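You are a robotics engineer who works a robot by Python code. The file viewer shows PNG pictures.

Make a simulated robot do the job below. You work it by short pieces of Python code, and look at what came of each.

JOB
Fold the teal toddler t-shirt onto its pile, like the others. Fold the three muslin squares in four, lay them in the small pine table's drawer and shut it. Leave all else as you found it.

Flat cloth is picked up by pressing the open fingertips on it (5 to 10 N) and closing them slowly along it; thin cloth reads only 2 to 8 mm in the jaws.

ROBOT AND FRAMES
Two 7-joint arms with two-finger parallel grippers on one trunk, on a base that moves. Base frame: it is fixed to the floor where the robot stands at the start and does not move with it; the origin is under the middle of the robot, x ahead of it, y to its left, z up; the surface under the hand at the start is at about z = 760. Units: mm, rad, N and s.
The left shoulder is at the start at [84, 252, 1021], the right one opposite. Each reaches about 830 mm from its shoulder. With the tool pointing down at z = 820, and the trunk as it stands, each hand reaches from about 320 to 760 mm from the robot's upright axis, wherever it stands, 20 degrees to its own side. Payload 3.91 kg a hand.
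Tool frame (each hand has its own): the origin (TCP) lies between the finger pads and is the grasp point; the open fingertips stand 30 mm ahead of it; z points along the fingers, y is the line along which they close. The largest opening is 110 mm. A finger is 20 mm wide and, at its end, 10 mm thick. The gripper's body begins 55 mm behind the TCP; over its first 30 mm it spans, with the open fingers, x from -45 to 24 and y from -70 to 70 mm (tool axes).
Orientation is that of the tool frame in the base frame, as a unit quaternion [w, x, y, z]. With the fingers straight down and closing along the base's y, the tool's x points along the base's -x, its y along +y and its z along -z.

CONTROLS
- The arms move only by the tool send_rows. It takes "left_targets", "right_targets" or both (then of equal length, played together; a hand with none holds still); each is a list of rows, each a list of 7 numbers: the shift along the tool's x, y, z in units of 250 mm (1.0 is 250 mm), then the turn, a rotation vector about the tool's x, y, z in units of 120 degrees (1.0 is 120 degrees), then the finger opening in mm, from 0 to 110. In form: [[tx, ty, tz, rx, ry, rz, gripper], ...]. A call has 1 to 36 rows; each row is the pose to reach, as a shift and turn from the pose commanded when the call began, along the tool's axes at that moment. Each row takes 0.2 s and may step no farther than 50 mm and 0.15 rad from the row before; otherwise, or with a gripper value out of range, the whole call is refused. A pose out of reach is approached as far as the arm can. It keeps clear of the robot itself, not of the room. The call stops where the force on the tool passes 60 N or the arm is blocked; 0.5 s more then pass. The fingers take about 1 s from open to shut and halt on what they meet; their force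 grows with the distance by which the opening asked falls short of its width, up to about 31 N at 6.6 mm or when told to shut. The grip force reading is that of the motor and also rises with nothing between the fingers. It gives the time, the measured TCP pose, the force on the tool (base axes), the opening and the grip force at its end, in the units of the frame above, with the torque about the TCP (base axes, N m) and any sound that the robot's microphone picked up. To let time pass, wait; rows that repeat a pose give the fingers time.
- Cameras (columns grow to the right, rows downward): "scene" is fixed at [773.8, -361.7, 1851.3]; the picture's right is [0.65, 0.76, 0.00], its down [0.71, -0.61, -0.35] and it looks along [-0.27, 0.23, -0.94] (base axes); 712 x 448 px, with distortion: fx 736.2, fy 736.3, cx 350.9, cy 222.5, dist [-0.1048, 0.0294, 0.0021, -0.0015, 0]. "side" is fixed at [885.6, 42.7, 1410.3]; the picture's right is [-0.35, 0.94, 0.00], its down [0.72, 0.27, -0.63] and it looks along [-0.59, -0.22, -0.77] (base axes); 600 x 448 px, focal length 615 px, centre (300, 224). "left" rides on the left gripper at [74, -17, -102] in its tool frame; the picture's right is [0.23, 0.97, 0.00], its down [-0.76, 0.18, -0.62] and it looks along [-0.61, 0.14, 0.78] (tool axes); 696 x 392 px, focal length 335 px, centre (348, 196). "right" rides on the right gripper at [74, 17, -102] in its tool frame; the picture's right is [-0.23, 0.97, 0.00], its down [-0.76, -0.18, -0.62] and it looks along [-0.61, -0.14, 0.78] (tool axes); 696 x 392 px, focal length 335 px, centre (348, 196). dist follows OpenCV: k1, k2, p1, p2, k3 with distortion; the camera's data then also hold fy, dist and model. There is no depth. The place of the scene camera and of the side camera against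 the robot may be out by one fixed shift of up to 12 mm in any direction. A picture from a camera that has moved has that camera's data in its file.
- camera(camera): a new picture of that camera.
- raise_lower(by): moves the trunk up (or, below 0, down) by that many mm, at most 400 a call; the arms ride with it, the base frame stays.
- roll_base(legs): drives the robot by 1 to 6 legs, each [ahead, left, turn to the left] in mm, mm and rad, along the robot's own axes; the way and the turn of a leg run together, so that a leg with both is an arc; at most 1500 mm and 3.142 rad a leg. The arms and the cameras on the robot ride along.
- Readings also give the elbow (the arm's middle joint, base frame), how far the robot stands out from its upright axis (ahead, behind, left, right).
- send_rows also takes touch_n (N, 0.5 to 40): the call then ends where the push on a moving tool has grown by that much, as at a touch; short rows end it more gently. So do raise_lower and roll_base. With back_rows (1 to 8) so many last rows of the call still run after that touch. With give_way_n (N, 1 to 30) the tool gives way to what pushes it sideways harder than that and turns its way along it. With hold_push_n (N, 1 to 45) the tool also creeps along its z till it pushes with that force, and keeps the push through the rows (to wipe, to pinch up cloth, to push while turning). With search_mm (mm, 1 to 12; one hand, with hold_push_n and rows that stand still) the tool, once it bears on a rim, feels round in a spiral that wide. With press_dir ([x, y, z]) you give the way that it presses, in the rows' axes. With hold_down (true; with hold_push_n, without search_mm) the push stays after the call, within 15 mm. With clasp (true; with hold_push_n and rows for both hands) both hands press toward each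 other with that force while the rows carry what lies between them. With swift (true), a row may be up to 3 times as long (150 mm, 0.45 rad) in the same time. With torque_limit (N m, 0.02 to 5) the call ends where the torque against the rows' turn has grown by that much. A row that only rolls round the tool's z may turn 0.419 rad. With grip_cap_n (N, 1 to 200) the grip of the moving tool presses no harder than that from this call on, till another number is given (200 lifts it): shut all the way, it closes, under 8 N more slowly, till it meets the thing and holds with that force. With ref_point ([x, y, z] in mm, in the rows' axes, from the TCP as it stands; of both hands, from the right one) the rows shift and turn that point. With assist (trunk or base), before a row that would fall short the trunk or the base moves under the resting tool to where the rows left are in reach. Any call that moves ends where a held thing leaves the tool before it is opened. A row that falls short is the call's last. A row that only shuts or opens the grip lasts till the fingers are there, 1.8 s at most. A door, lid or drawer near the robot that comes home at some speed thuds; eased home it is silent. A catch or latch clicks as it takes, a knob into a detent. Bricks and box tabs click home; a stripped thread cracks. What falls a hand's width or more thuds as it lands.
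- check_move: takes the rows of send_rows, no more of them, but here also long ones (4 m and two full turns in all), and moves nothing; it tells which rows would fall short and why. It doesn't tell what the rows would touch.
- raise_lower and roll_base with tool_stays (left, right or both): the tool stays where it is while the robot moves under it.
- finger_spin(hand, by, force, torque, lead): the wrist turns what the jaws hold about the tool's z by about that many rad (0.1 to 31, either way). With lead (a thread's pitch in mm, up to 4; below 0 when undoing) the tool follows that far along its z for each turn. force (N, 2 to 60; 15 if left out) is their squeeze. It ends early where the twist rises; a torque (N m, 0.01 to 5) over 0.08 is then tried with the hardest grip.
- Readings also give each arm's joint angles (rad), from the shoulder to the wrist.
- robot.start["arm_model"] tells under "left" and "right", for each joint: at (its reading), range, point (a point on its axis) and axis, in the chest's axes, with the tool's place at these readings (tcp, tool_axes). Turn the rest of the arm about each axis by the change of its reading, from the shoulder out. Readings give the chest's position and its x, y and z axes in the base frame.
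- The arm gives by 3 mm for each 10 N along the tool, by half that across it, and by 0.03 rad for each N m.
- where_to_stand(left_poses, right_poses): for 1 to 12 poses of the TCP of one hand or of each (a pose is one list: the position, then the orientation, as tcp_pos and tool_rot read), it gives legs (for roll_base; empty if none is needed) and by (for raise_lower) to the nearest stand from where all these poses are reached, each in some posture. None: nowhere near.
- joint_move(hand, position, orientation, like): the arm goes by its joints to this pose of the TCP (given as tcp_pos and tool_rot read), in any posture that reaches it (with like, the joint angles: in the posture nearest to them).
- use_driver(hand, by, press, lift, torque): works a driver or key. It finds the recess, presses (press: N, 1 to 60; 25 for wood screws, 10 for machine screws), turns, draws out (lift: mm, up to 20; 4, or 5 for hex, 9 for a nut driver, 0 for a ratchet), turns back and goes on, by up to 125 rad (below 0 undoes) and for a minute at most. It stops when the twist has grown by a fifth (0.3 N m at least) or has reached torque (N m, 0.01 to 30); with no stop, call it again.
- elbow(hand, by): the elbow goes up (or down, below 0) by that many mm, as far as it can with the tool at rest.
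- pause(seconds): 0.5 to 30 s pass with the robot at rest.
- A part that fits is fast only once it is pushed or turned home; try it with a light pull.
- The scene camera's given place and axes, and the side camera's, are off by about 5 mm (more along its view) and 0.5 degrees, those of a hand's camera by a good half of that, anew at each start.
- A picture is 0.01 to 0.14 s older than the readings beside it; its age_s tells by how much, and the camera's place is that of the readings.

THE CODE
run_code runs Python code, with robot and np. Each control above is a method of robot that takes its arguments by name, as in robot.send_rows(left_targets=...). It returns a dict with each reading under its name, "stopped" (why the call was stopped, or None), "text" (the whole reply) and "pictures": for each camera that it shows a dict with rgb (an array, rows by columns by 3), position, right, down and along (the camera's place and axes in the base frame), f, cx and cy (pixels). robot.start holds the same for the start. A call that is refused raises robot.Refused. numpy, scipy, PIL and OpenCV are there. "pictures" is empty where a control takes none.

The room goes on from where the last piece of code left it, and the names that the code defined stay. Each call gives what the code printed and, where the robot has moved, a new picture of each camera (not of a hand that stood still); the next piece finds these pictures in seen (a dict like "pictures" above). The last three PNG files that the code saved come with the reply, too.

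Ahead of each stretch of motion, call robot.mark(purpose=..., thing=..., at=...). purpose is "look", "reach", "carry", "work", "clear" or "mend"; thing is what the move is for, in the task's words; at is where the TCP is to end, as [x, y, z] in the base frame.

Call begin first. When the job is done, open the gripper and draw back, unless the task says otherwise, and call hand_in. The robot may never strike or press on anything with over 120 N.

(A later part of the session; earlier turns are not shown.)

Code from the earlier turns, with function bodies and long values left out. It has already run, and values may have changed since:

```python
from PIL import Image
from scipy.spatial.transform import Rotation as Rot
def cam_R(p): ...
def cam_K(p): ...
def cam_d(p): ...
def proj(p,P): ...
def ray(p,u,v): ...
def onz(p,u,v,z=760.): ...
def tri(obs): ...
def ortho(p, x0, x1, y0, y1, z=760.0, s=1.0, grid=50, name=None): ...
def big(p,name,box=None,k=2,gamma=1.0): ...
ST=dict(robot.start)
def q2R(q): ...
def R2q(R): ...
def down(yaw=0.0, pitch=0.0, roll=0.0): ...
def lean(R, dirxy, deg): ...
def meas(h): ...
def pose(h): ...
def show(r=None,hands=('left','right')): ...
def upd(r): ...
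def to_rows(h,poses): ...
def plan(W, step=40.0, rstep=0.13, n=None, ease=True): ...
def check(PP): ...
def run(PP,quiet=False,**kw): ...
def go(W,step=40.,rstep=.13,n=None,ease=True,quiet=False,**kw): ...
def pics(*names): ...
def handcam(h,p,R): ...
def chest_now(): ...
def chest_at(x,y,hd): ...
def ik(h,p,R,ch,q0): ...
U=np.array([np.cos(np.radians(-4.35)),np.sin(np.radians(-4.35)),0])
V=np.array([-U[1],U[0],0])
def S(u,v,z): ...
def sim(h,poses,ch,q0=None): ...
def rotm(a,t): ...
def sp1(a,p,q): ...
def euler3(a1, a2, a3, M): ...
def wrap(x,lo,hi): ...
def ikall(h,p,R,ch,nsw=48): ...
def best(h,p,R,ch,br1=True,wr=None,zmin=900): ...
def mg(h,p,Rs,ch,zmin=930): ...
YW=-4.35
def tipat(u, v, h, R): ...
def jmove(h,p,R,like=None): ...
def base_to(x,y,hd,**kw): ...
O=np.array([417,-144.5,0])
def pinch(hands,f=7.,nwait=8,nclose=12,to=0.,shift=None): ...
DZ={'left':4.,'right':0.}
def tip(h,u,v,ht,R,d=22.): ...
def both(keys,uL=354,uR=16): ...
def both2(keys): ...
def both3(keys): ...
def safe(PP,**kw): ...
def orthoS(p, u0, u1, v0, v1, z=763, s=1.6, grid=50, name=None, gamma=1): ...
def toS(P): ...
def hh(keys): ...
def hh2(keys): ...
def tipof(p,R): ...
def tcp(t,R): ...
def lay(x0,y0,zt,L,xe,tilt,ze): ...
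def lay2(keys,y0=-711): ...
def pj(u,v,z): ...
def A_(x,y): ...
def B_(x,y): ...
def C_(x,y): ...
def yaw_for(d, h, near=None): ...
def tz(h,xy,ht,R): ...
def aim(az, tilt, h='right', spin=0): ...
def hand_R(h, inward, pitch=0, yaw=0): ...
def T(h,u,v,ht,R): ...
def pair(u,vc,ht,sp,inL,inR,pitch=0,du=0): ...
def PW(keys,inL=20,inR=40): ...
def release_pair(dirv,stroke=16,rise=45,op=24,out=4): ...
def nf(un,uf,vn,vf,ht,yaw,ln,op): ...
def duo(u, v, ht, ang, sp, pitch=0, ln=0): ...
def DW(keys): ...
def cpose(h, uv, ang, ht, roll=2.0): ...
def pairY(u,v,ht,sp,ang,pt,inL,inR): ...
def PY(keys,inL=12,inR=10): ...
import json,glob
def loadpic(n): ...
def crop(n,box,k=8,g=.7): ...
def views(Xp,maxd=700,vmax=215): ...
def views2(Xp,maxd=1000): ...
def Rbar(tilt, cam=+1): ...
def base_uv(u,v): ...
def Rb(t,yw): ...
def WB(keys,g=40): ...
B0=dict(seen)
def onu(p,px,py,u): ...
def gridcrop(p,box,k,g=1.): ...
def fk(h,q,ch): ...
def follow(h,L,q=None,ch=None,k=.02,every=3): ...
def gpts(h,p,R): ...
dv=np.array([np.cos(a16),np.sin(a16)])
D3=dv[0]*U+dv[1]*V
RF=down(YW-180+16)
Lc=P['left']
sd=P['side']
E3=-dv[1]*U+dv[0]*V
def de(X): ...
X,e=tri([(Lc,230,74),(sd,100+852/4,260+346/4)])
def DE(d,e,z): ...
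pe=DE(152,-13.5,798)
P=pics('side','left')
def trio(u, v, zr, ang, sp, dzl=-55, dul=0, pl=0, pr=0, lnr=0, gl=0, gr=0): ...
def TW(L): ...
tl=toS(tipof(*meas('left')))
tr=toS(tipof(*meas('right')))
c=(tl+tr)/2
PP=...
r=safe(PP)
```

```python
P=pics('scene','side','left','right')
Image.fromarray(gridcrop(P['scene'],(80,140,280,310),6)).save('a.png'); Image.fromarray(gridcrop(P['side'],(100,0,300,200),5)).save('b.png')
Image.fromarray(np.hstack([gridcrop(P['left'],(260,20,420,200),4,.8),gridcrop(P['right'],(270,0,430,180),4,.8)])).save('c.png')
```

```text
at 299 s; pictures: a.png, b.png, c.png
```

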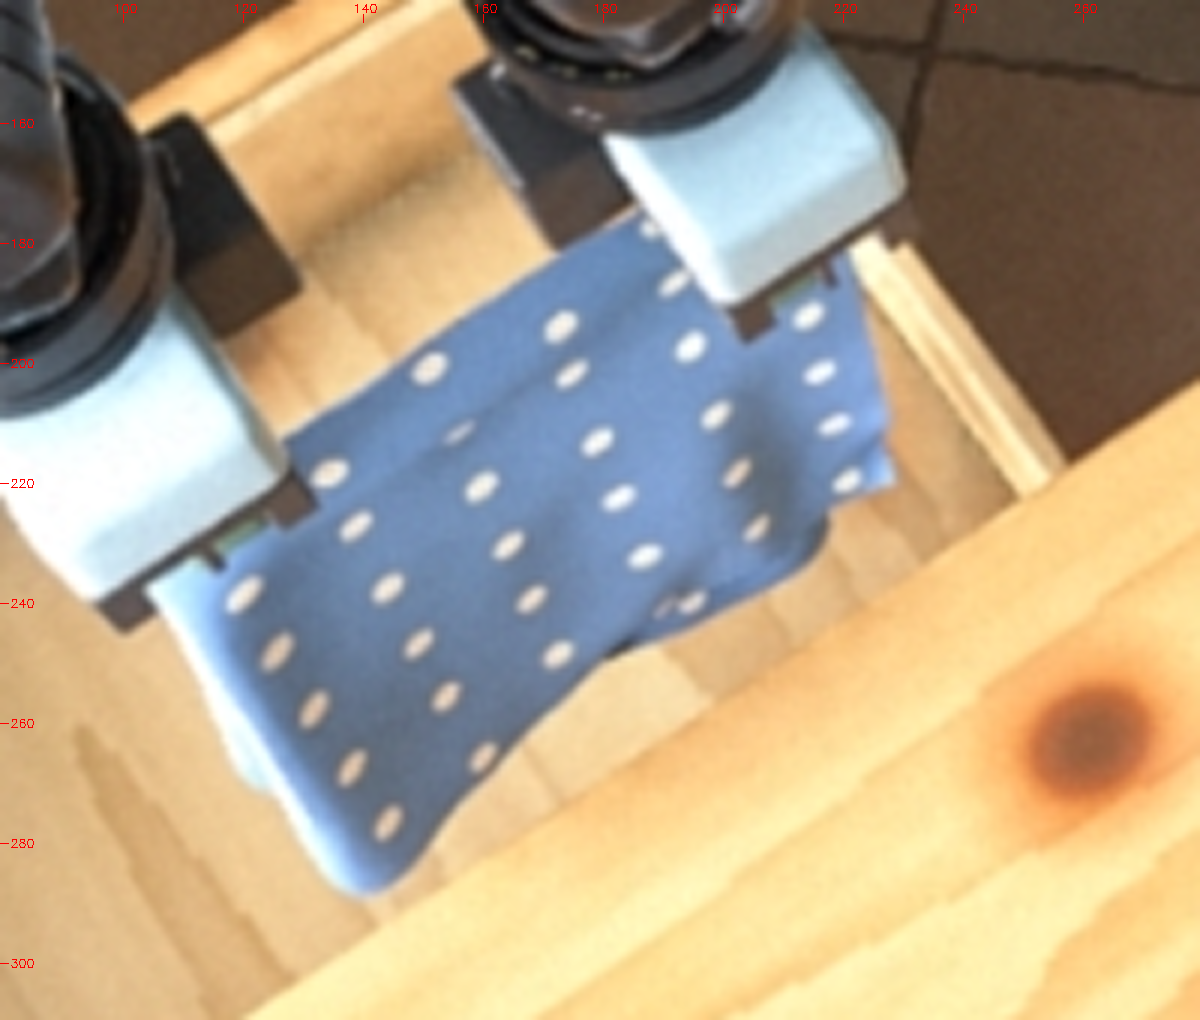

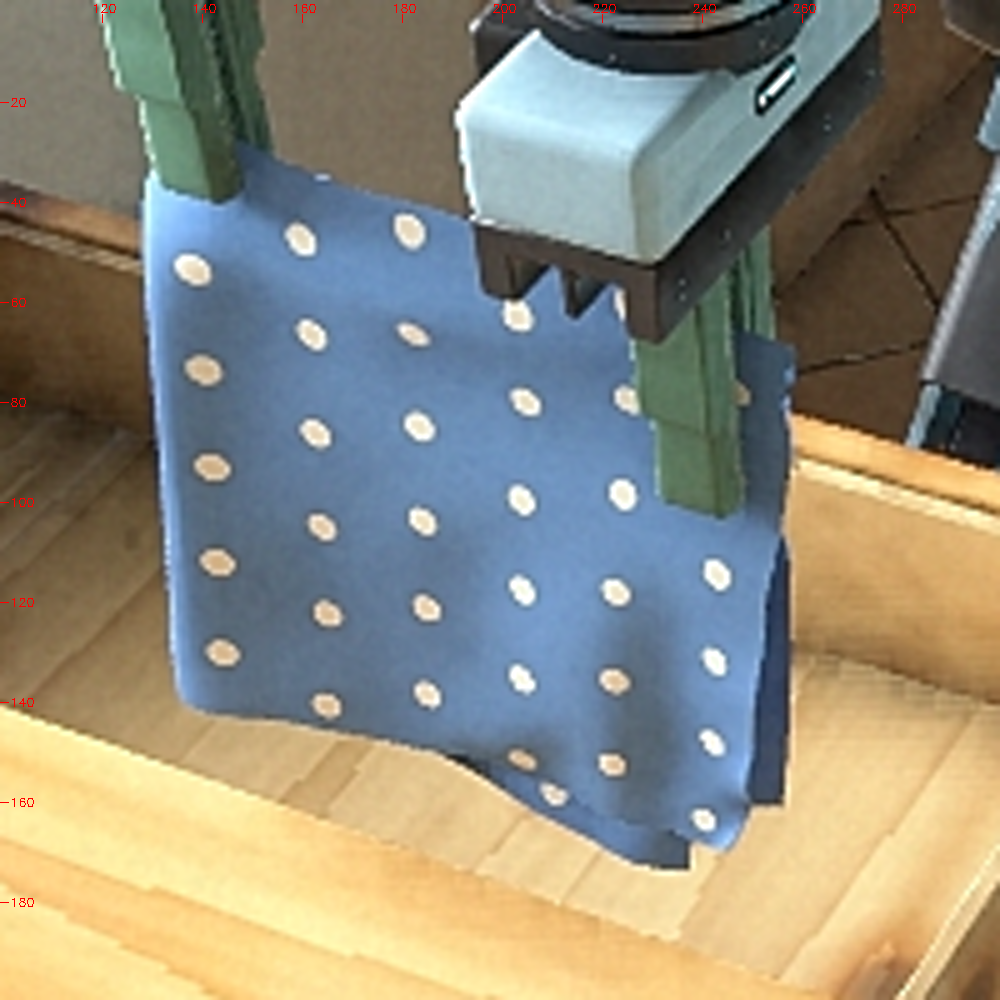

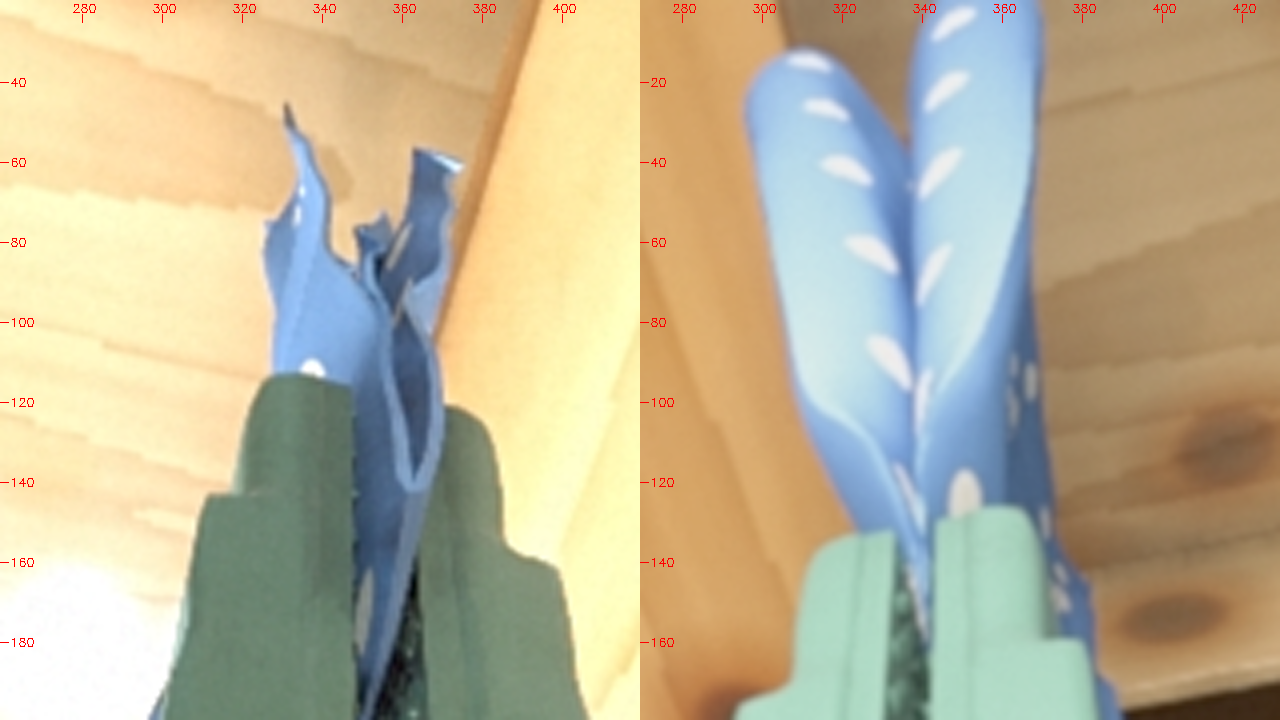

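```python
sc,sd=P['scene'],P['side']
for nm,a,b in[('LB',(227.5,220),(245,169.5)),('RB',(140,287.5),(138,141.5)),('dotL',(220,219.5),(240.5,163.5)),('dotR',(144,276.5),(144,130)),('dotRtop',(120,238.5),(138,53.5))]:
    X,e=tri([(sc,*a),(sd,*b)]); print(nm,toS(X).round(),e)
print('drawer left wall inner, left cam',[toS(onz(P['left'],*q,646)).round() for q in[(150,40),(300,5)]], 'front floor edge',toS(onz(P['left'],152,60,646)).round(),toS(onz(P['left'],165,190,646)).round())
print('right cam: front floor edge',toS(onz(P['right'],520,110,642)).round(),toS(onz(P['right'],524,20,642)).round(),'left wall floor',toS(onz(P['right'],440,132,642)).round(),'front top inner',toS(onz(P['right'],556,100,722)).round(),'front panel top',toS(onz(P['right'],572,100,730)).round())
Image.fromarray(np.hstack([orthoS(P['left'],-340,-20,-330,0,z=734,s=2,grid=20),orthoS(P['right'],-340,-20,-330,0,z=730,s=2,grid=20)])).save('a.png')
```

```text
LB [ -67. -105.  787.] [array([-0. , -1.1]), array([-1. ,  0.7])]
RB [ -51. -272.  790.] [array([0. , 0.1]), array([ 0.1, -0. ])]
dotL [ -73. -115.  790.] [array([ 0. , -0.7]), array([-0.6,  0.5])]
dotR [ -52. -256.  818.] [array([-0. , -0.3]), array([-0.2,  0.2])]
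dotRtop [ -67. -247.  939.] [array([-0. , -0.6]), array([-0.5,  0.4])]
drawer left wall inner, left cam [array([-281., -168.,  646.]), array([-127.,  -98.,  646.])] front floor edge [-281. -190.  646.] [-286. -380.  646.]
right cam: front floor edge [-286.  -63.  642.] [-281. -181.  642.] left wall floor [-174.  -54.  642.] front top inner [-290. -111.  722.] front panel top [-303. -112.  730.]
at 299 s; pictures: a.png
```

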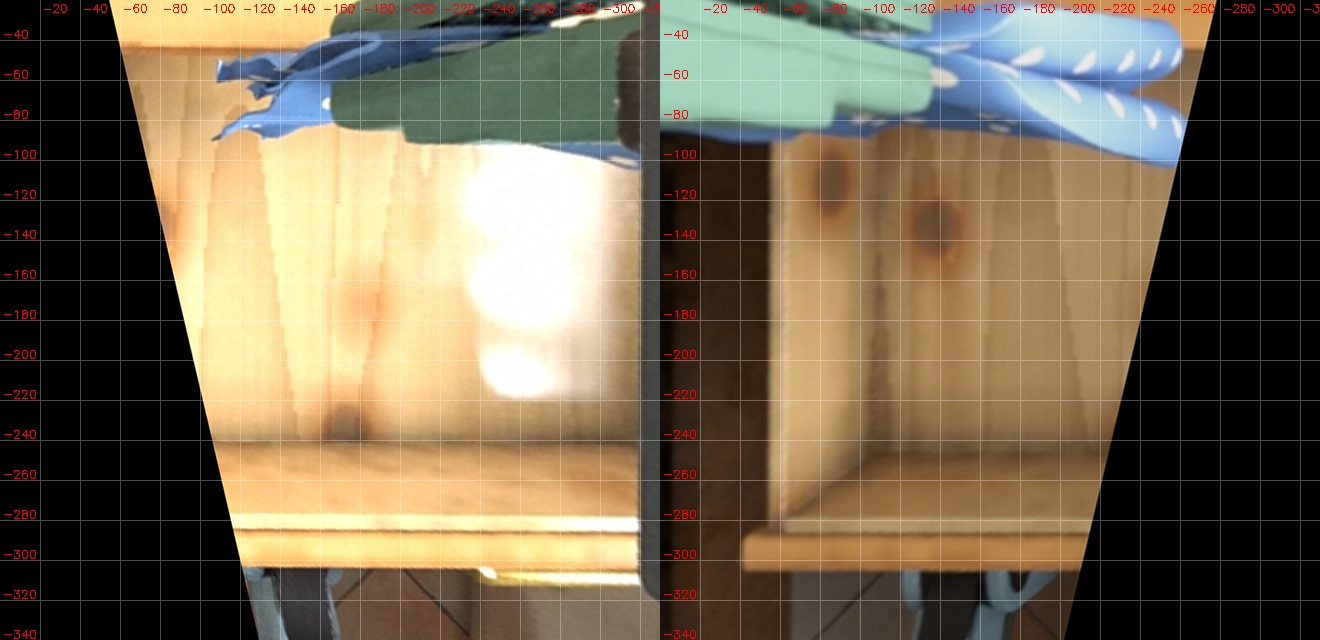

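```python
vc=-163
K1=[trio(-91,-167,900,90,138,dzl=-52),trio(-90,vc,840,90,138,dzl=-52),trio(-88,vc,812,90,138,dzl=-52),trio(-106,vc,792,90,138,dzl=-52),trio(-152,vc,748,90,138,dzl=-52),trio(-200,vc,708,90,138,dzl=-52)]
PP=plan(TW(K1),step=18)
K2=K1+[trio(-256,vc,656,90,138,dzl=20,dul=32)]
print(check(plan(TW(K2),step=25)))
robot.mark(purpose='carry',thing='blue muslin square',at=[float(x) for x in K1[-1][1][0]])
print(len(PP['left'])); r=safe(PP)
P=pics('scene','side','left','right'); big(P['scene'],'a.png',(40,100,280,310),k=4)
```

```text
every row is in reach
19
t 303.0 stopped: None base [-185.9, -247.8, -0.075] out [470.0, 320.0, 420.0, 450.0] chest [-120.5, -251.8, 1035.9]
  left pos [209.7, -223.1, 690.4] z [-0.  0. -1.] y [ 1.   -0.08 -0.  ] F [0.4, -0.3, 1.2] w 4.4 g 25.4 elb [225.1, 81.0, 931.2] q [1.89, 0.41, -1.73, 2.0, 1.22, -1.44, 0.07]
  right pos [200.0, -360.4, 737.8] z [-0.  0. -1.] y [-1.    0.07  0.  ] F [0.5, 0.0, 0.2] w 2.9 g 30.9 elb [165.0, -664.1, 972.2] q [2.01, 0.51, -1.72, 2.12, 1.34, -1.44, 0.05]
   left joints allow a turn about the tool's z of: [3.142, -3.316] | right joints allow a turn about the tool's z of: [2.443, -2.967]
at 303 s; pictures: scene, right, left, side, a.png
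```

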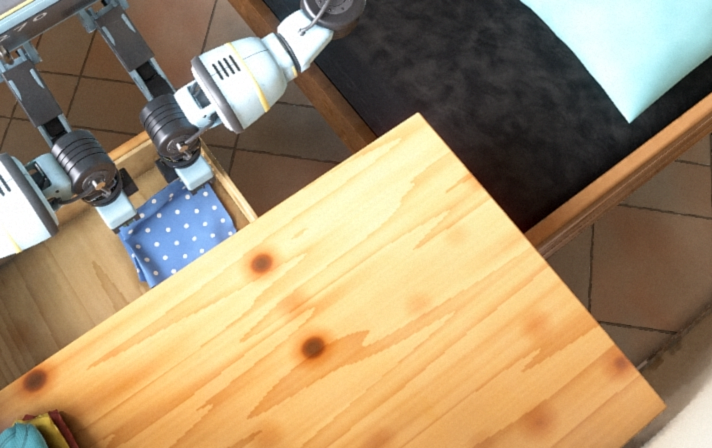

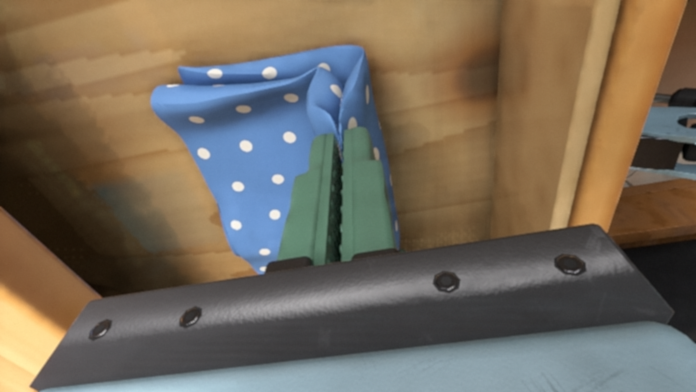

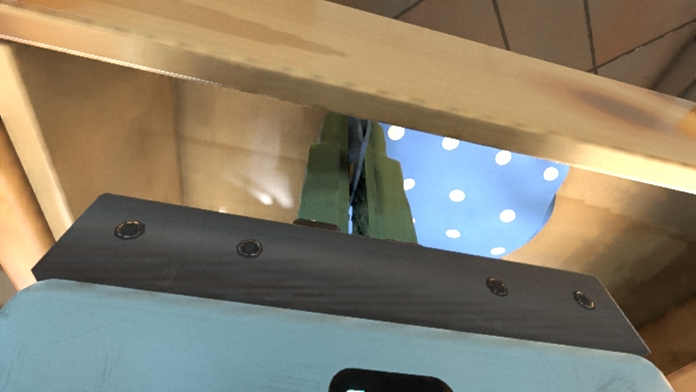

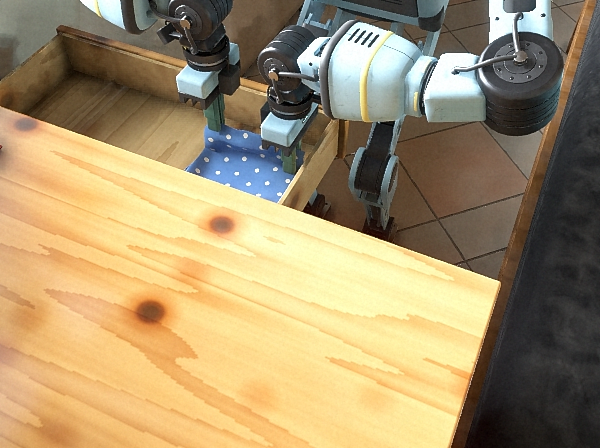

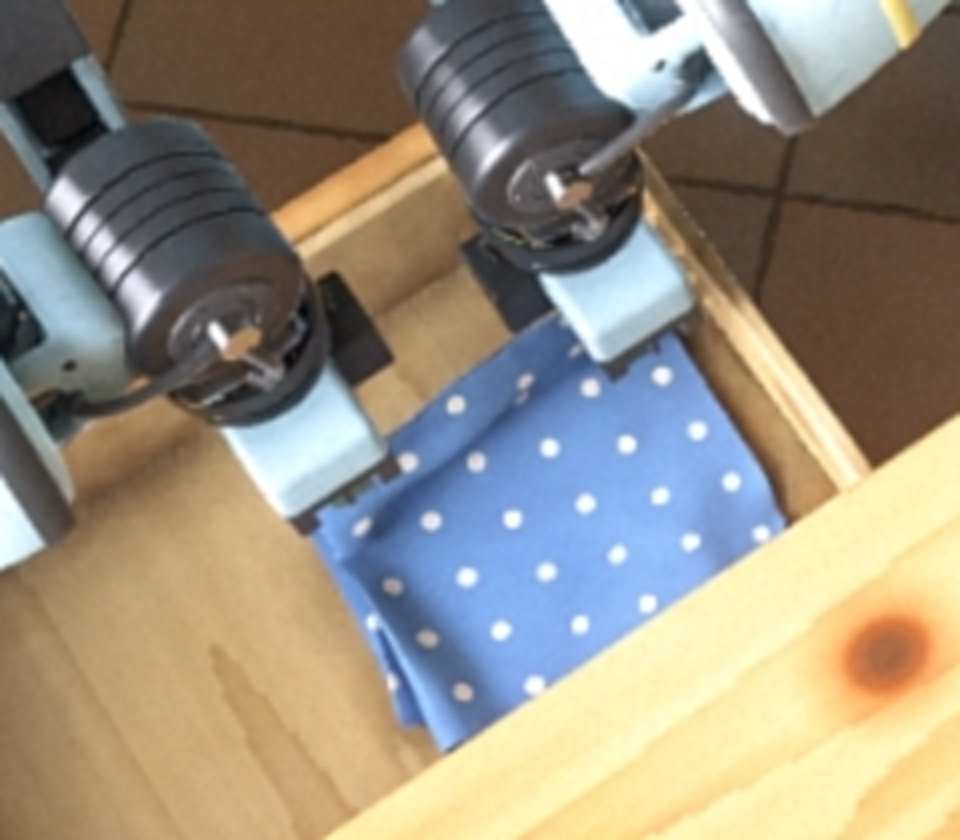

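```python
def LR(ul,zl,gl,ur,zr,gr,vc,sp=138):
    RF=down(YW-90); RN=down(YW+90)
    return (tcp(S(ul,vc+sp/2,zl+4),RF),RF,gl),(tcp(S(ur,vc-sp/2,zr),RN),RN,gr)
robot.mark(purpose='carry',thing='blue muslin square',at=[float(x) for x in S(-244,vc-69,688)])
Ks=[LR(-205,659,16,-201,707,0,vc),LR(-214,661,34,-205,704,0,vc),LR(-223,664,50,-213,696,0,vc),LR(-226,672,52,-224,683,0,vc),LR(-228,686,52,-235,669,0,vc),LR(-230,702,52,-243,659,0,vc),LR(-230,718,52,-245,658,0,vc)]
PP=TW(Ks); r=safe(PP,quiet=True)
robot.mark(purpose='clear',thing='blue muslin square',at=[float(x) for x in S(-230,vc-69,830)])
Ks=[LR(-228,735,48,-249,659,10,vc),LR(-224,752,44,-253,661,18,vc),LR(-220,768,40,-257,668,18,vc),LR(-214,784,40,-258,684,18,vc),LR(-208,798,40,-254,712,20,vc),LR(-202,810,40,-244,750,24,vc),LR(-196,820,40,-226,790,30,vc),LR(-192,825,40,-208,815,34,vc)]
if r is not None and r['stopped'] is None: r=safe(TW(Ks))
P=pics('scene','side','left','right'); big(P['scene'],'a.png',(40,100,280,310),k=4)
```

```text
t 307.7 stopped: None base [-185.9, -247.8, -0.075] out [470.0, 320.0, 420.0, 450.0] chest [-120.4, -251.8, 1035.5]
  left pos [218.6, -223.4, 859.2] z [-0. -0. -1.] y [ 1.   -0.08 -0.  ] F [0.0, -0.2, -0.1] w 39.5 g 0.2 elb [237.9, 83.9, 1021.9] q [2.15, 0.43, -1.47, 2.08, 1.6, -1.66, 0.08]
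  right pos [192.3, -360.1, 845.6] z [ 0.  0. -1.] y [-1.    0.08  0.  ] F [0.5, 0.1, 0.2] w 33.9 g 0.0 elb [168.1, -667.9, 1029.1] q [2.18, 0.52, -1.55, 2.19, 1.6, -1.59, 0.1]
   left joints allow a turn about the tool's z of: [2.967, -2.967] | right joints allow a turn about the tool's z of: [2.793, -2.967]
at 308 s; pictures: scene, right, left, side, a.png
```

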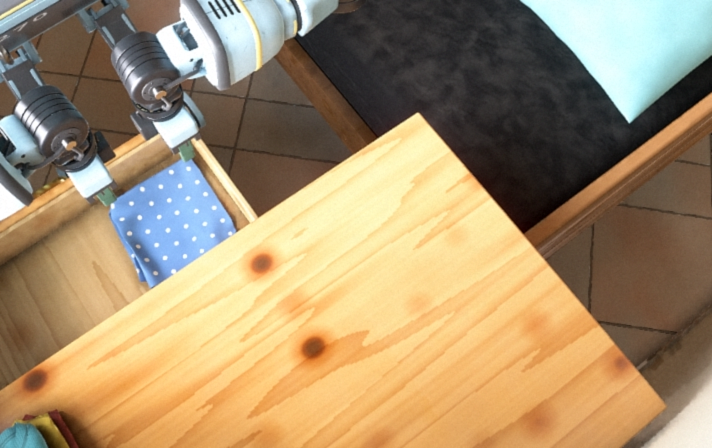

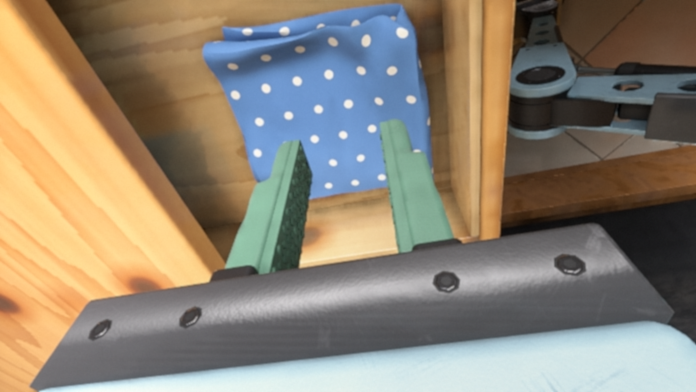

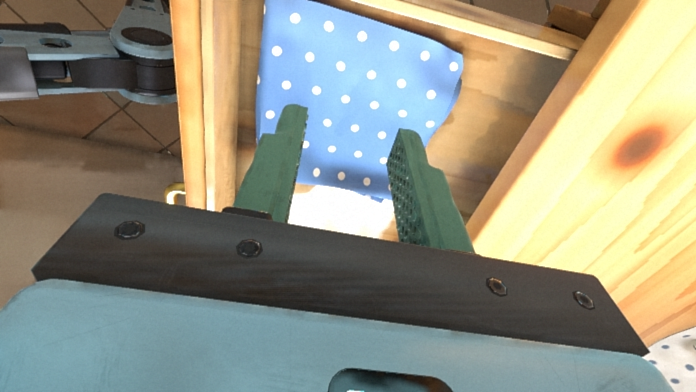

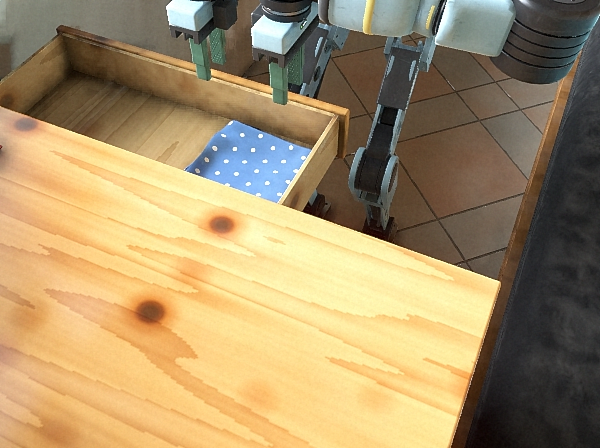

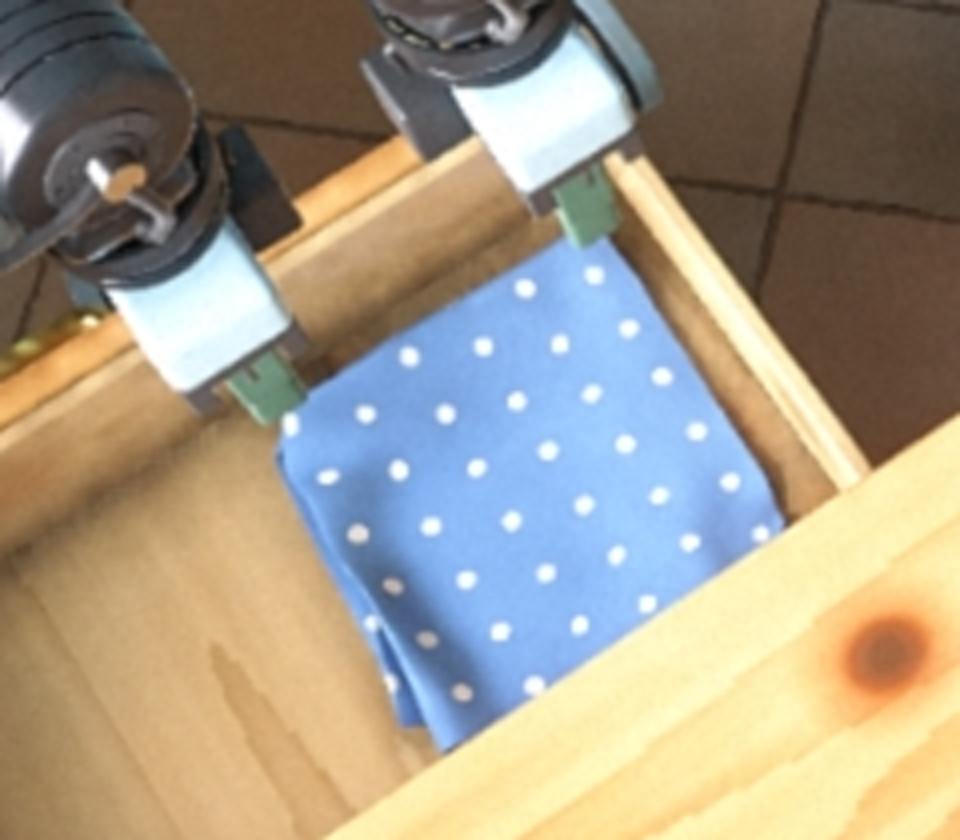

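```python
Image.fromarray(np.hstack([orthoS(P['left'],-300,-20,-330,-30,z=656,s=2.2,grid=20),orthoS(P['right'],-300,-20,-330,-30,z=652,s=2.2,grid=20)])).save('a.png')
fs=sorted(glob.glob('pics/*_right.json')+glob.glob('pics/*_left.json'))
LL=views2(np.array([790,-520,790.]),900)
print([(l[0],l[1],l[2]) for l in LL])
```

```text
[(358, '213_right', [341.0, 329.0]), (382, '159_left', [472.0, 225.0]), (464, '218_left', [119.0, 304.0]), (512, '012_right', [331.0, 324.0]), (524, '087_left', [388.0, 311.0]), (532, '177_right', [479.0, 309.0]), (543, '000_right', [296.0, 318.0]), (553, '113_left', [406.0, 292.0]), (563, '012_left', [25.0, 227.0]), (598, '130_left', [351.0, 319.0]), (604, '158_right', [106.0, 252.0]), (611, '105_left', [466.0, 293.0]), (631, '383_left', [598.0, 227.0]), (640, '423_left', [646.0, 324.0]), (642, '006_right', [457.0, 192.0]), (693, '372_left', [613.0, 252.0]), (793, '332_left', [473.0, 280.0]), (841, '327_left', [447.0, 288.0]), (848, '263_left', [453.0, 251.0]), (858, '246_left', [425.0, 212.0]), (871, '252_left', [428.0, 213.0]), (882, '257_left', [430.0, 215.0])]
at 308 s; pictures: a.png
```

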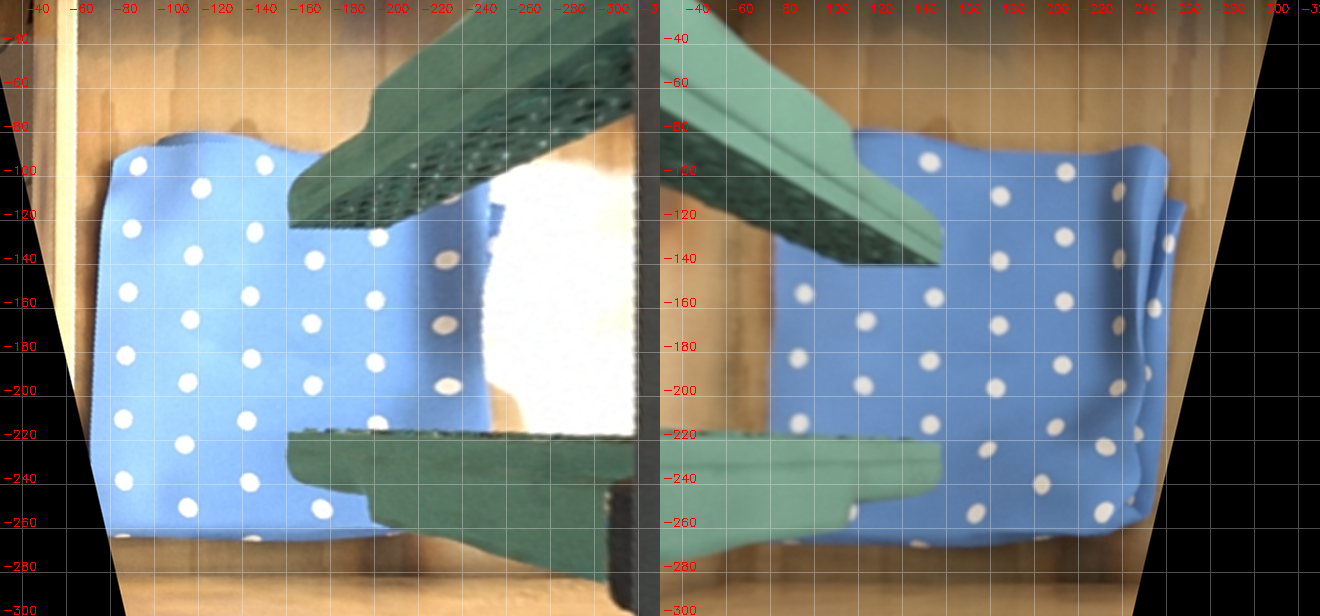

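```python
def rawcrop(n,box,k,g=.8):
    return gridcrop(loadpic(n),box,k,g)
a=rawcrop('383_left',(470,150,696,300),4,1.); b=rawcrop('158_right',(20,120,246,290),4,.6)
Image.fromarray(np.vstack([a,b])).save('a.png')
a=rawcrop('159_left',(330,120,570,270),4,1.); b=rawcrop('006_right',(350,110,590,270),4,.6)
Image.fromarray(np.vstack([a,b])).save('b.png')
ims=[orthoS(loadpic(n),220,520,-560,-200,z=z,s=1.8,gamma=g) for n,z,g in(('383_left',768,1),('158_right',764,.6),('159_left',768,1),('006_right',764,.6))]
Image.fromarray(np.vstack([np.hstack(ims[:2]),np.hstack(ims[2:])])).save('c.png')
```

```text
at 308 s; pictures: a.png, b.png, c.png
```

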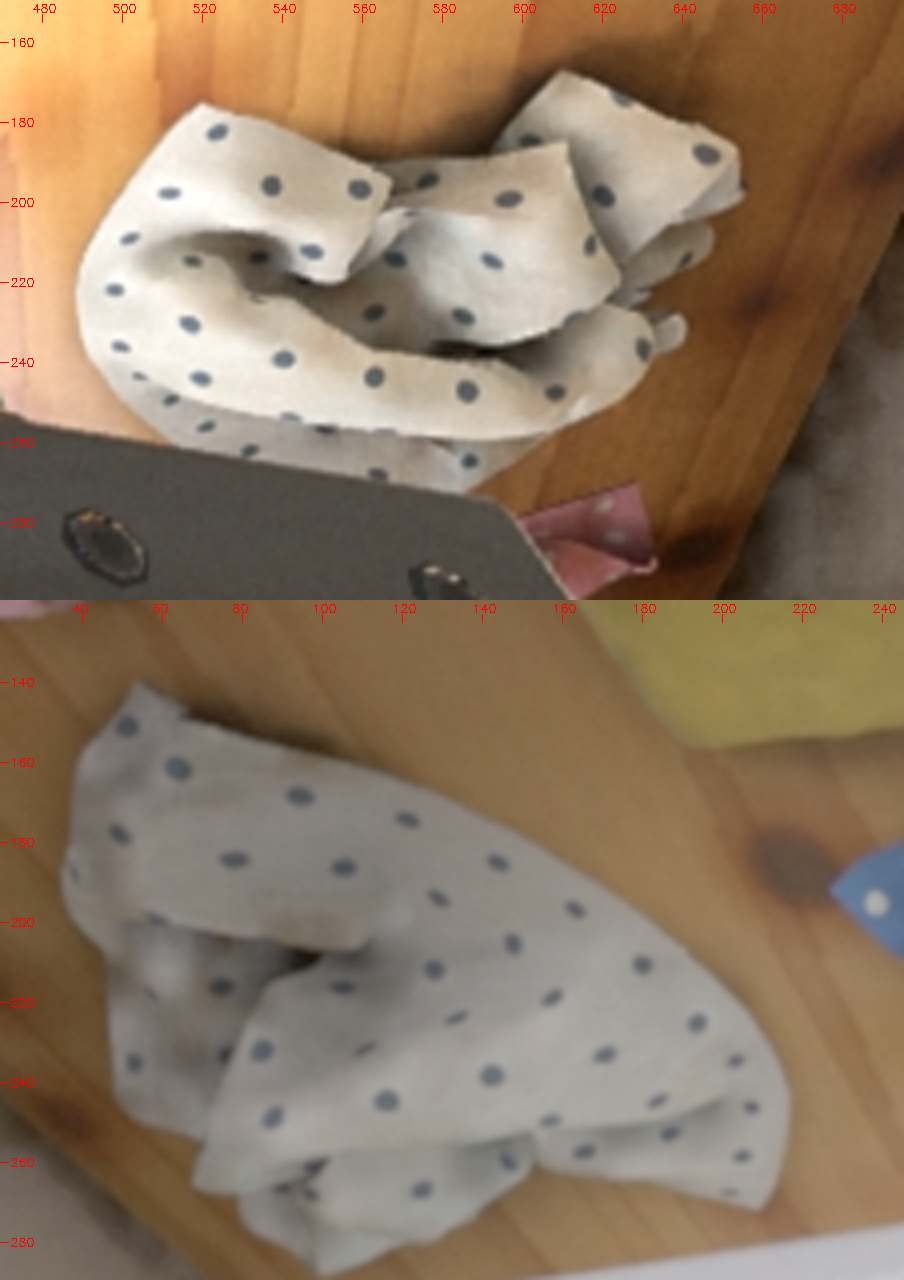

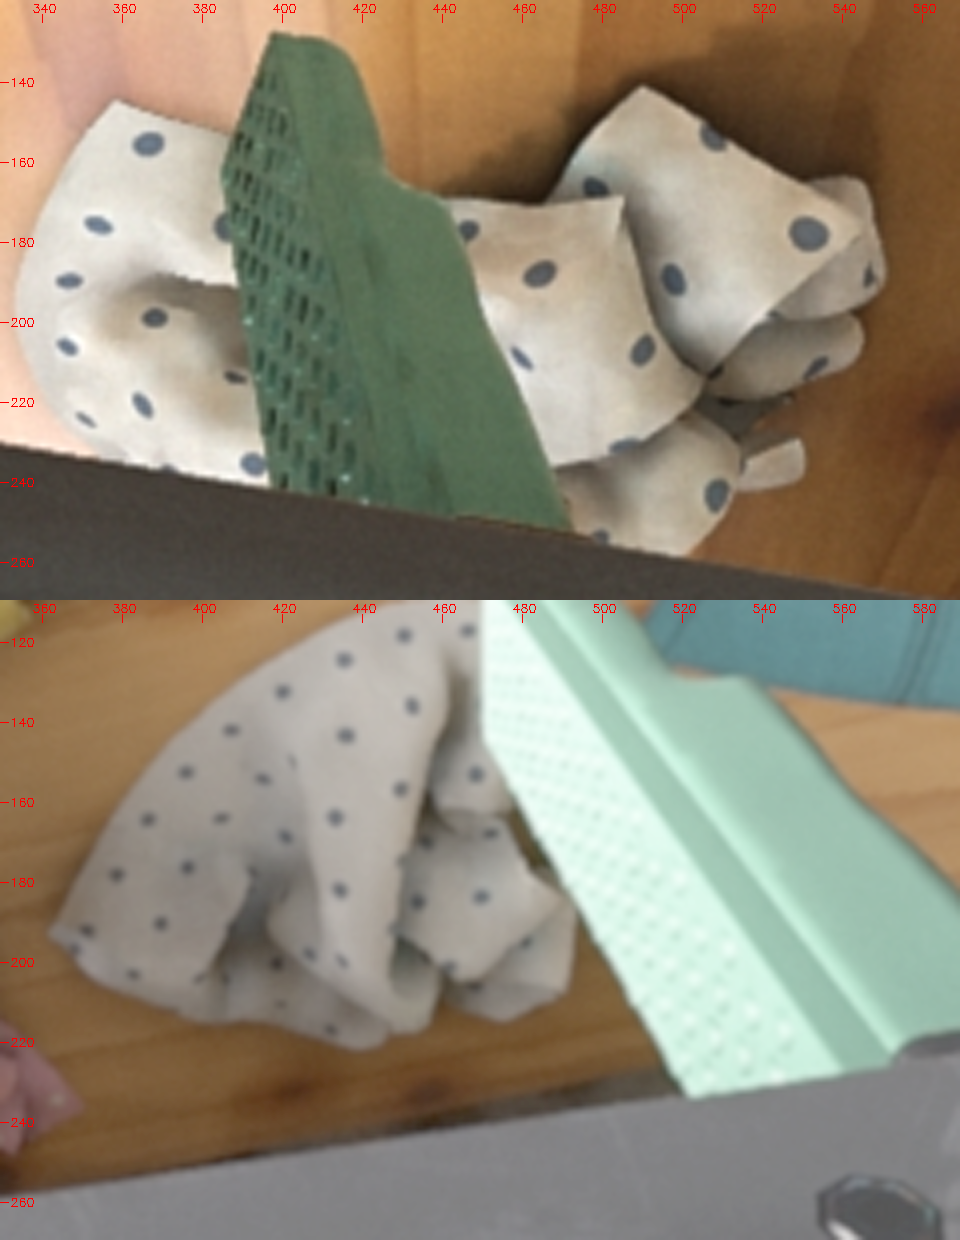

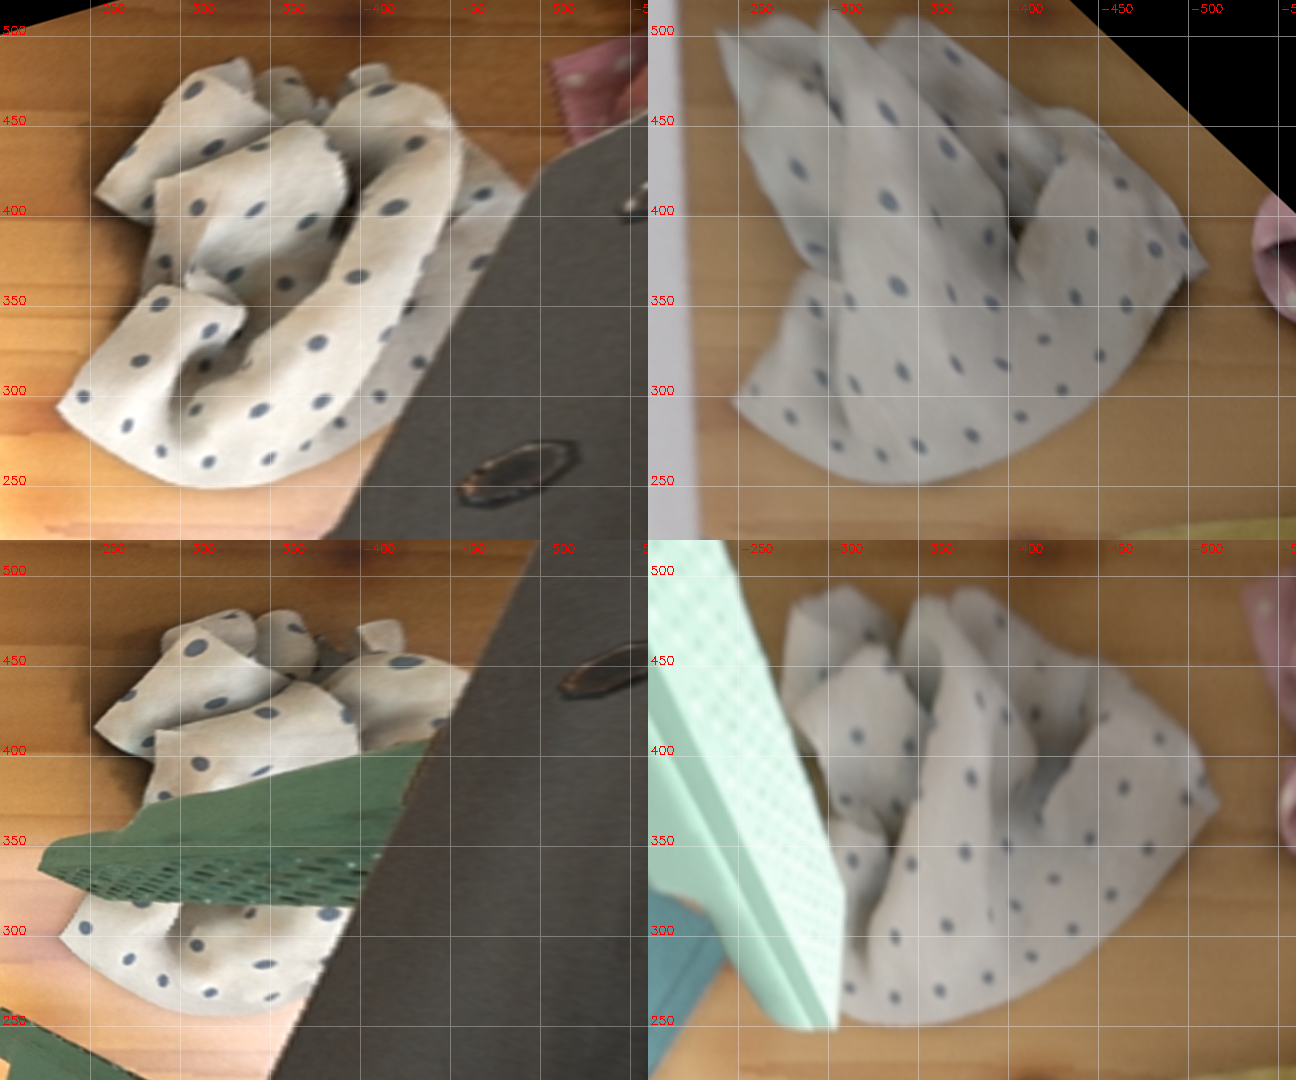

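```python
fs2=sorted(glob.glob('pics/*_scene.json')); print([f[5:8] for f in fs2][-40:])
Image.fromarray(gridcrop(B0['scene'],(0,0,320,240),4,.8)).save('a.png')
Image.fromarray(gridcrop(P['side'],(260,0,500,260),4,.8)).save('b.png')
Image.fromarray(np.vstack([gridcrop(P['left'],(0,0,240,130),4,.8),gridcrop(P['right'],(456,0,696,160),4,.8)])).save('c.png')
```

```text
['291', '297', '304', '308', '313', '319', '325', '327', '330', '332', '335', '337', '342', '344', '345', '351', '355', '361', '362', '365', '368', '372', '374', '376', '378', '380', '383', '389', '393', '396', '402', '408', '414', '419', '423', '424', '431', '435', '440', '444']
at 308 s; pictures: a.png, b.png, c.png
```

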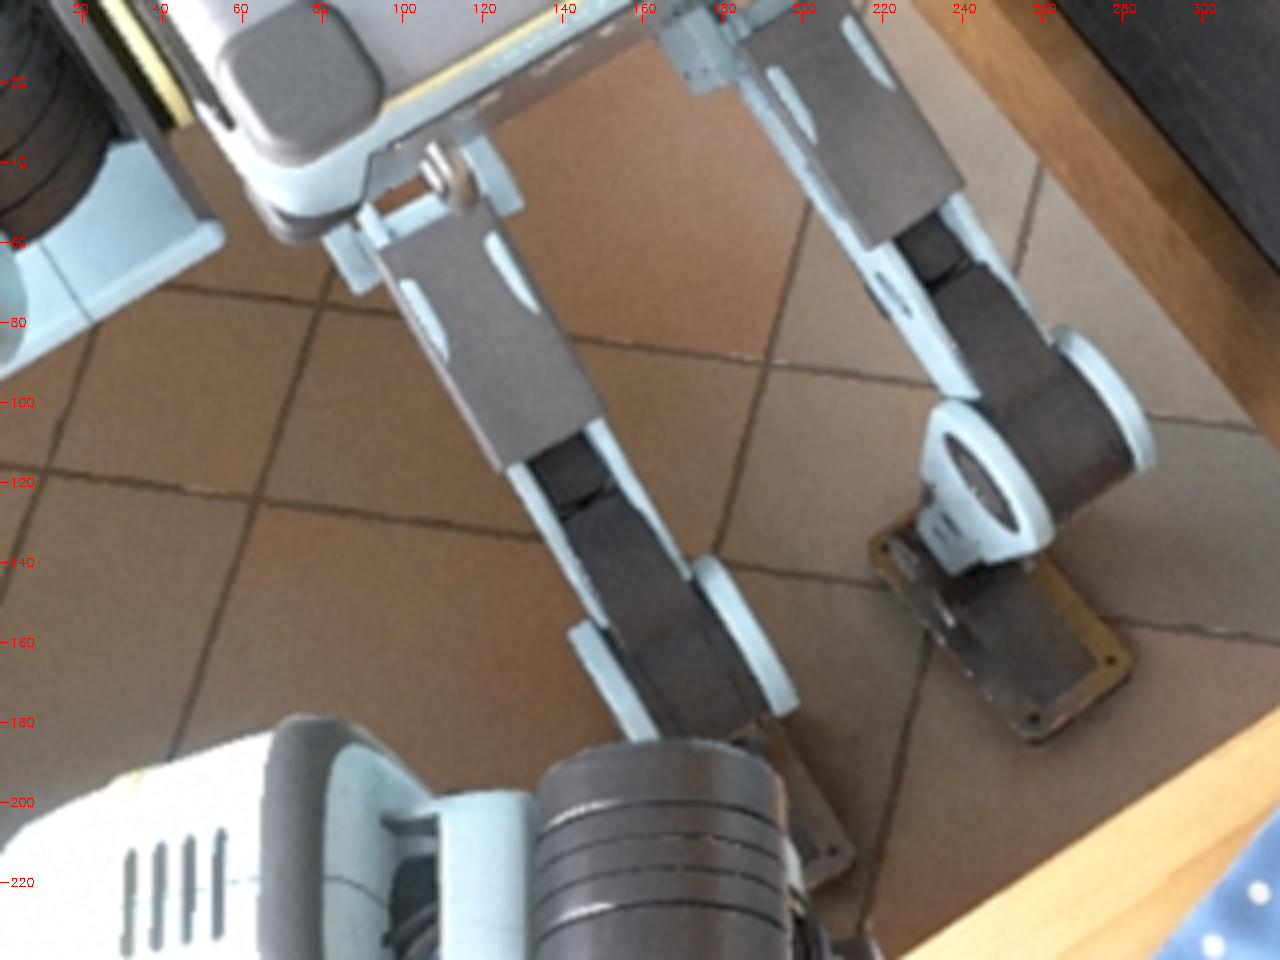

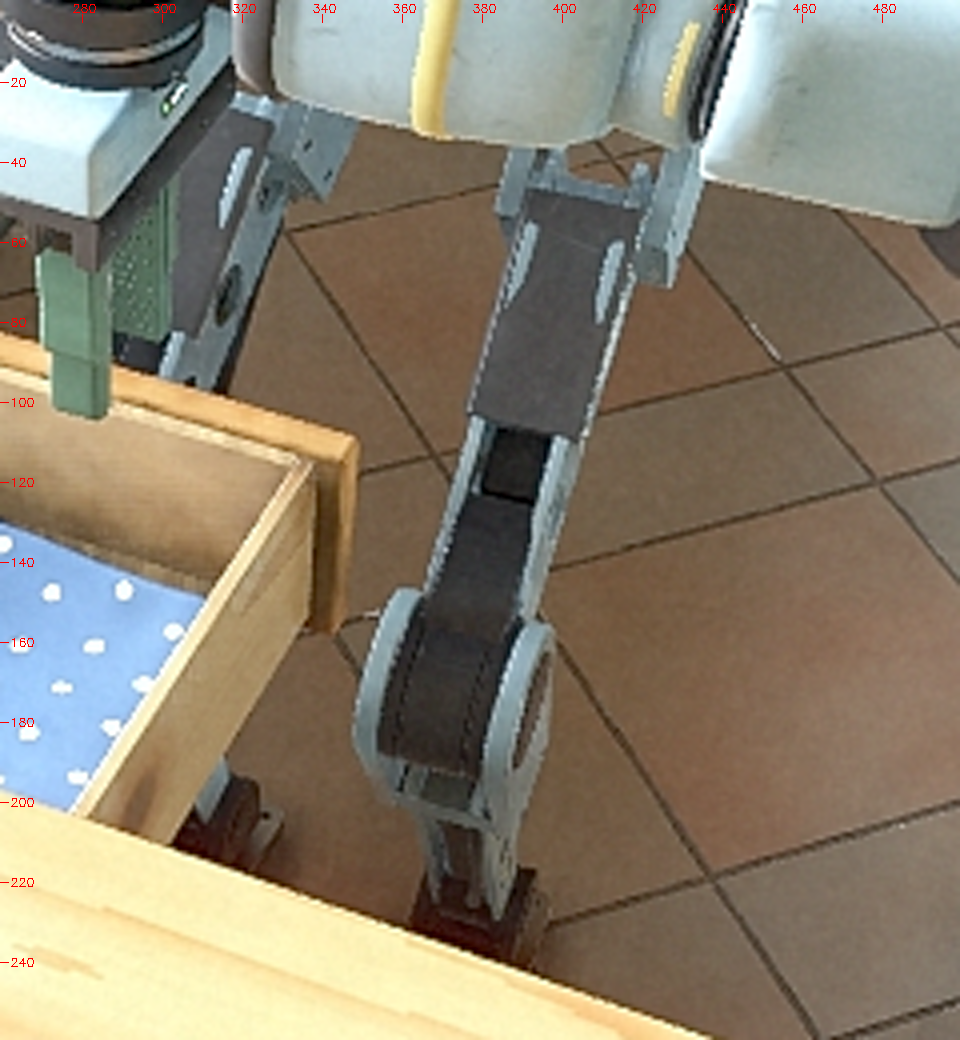

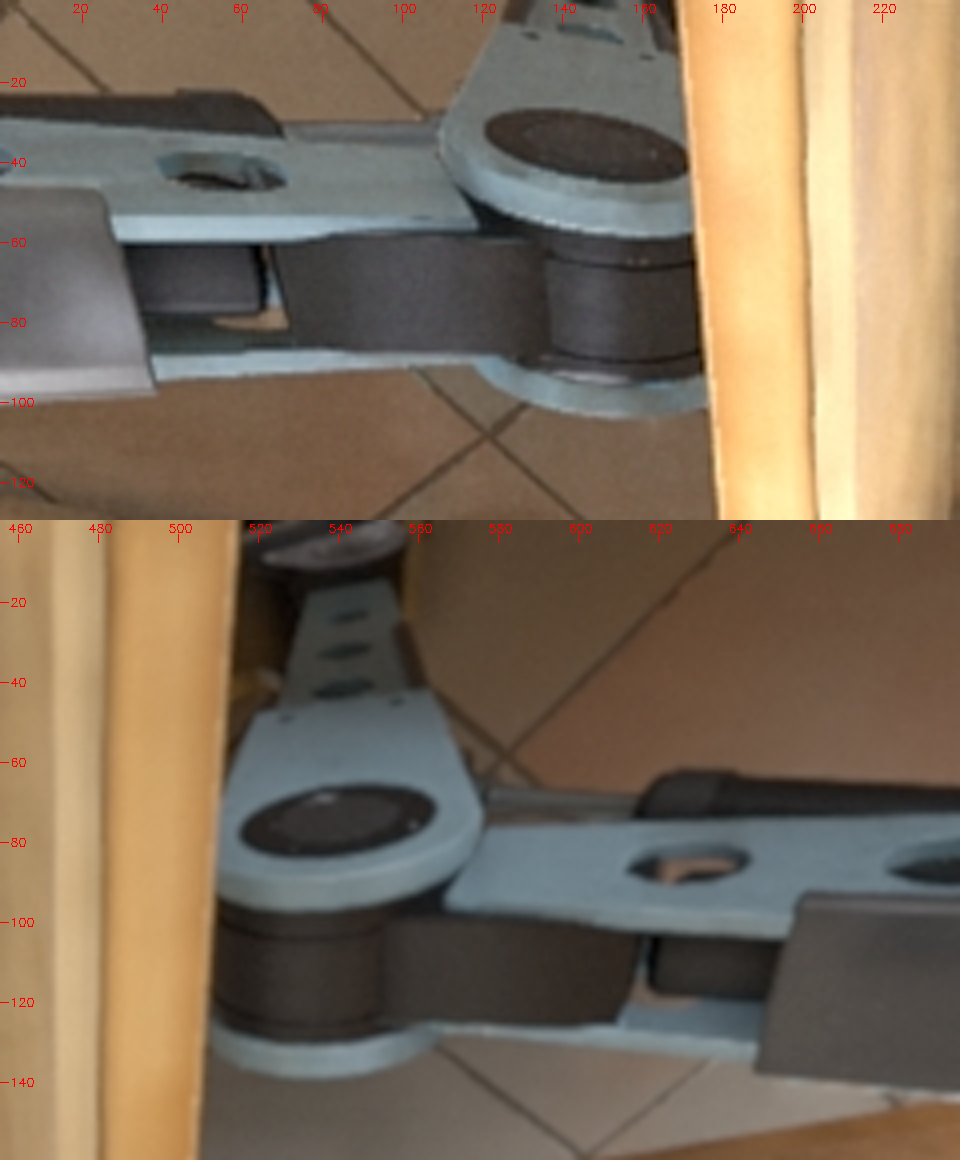

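```python
def torobot(p,b):
    q=dict(p); M=Rot.from_euler('z',-b[2]); q['position']=M.apply(p['position']-[b[0],b[1],0])
    for k in('right','down','along'): q[k]=M.apply(p[k])
    return q
s1=torobot(B0['scene'],[-86.0,-94.7,-0.075]); bn=ST['robot x, y, heading']; s2=torobot(P['side'],bn); s3=torobot(P['right'],bn)
for nm,obs in[('plate low outer',[(s1,240.5,46),(s2,405.5,108.5)]),('plate low inner',[(s1,215,62),(s2,376.5,102.5)]),('plate top inner',[(s1,184,9),(s2,391,49)]),('dark top inner',[(s1,233,72),(s2,379,123)])]:
    X,e=tri(obs); print(nm,X.round(),e)
```

```text
plate low outer [ 18. 141. 541.] [array([ 0.4, -2.9]), array([-2.3,  1.7])]
plate low inner [ 17.  76. 535.] [array([ 0.2, -2.2]), array([-1.7,  1.3])]
plate top inner [-70.  72. 619.] [array([ 0. , -0.1]), array([-0. ,  0.1])]
dark top inner [ 47.  97. 509.] [array([ 0.1, -1.1]), array([-0.9,  0.7])]
at 308 s; pictures: none, as the robot has not moved
```

```python
s4=torobot(loadpic('344_side'),[44.9,-87.2,-0.082]); s5=torobot(loadpic('344_scene'),[44.9,-87.2,-0.082])
Image.fromarray(np.hstack([gridcrop(s4,(290,20,450,180),4,.8),gridcrop(s5,(100,30,260,190),4,.8)])).save('a.png')
for nm,obs in[('bumper',[(s1,74,57),(s4,321,70)]),('hook foot',[(s1,109,40),(s4,344,72)]),('hook tip',[(s1,116,50),(s4,334,52)]),('hip block tip',[(s1,128,50),(s4,380,118)])]:
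    X,e=tri(obs); print(nm,X.round(),e)
```

```text
bumper [ -34. -166.  714.] [array([-0. , -1.9]), array([-1.4,  1.3])]
hook foot [  16. -101.  765.] [array([ 0. , -0.9]), array([-0.7,  0.7])]
hook tip [  91. -101.  844.] [array([ 0.4, -8.1]), array([-6.8,  5.6])]
hip block tip [-81. -61. 596.] [array([ 0.2, -4.8]), array([-3.9,  3.1])]
at 308 s; pictures: a.png
```

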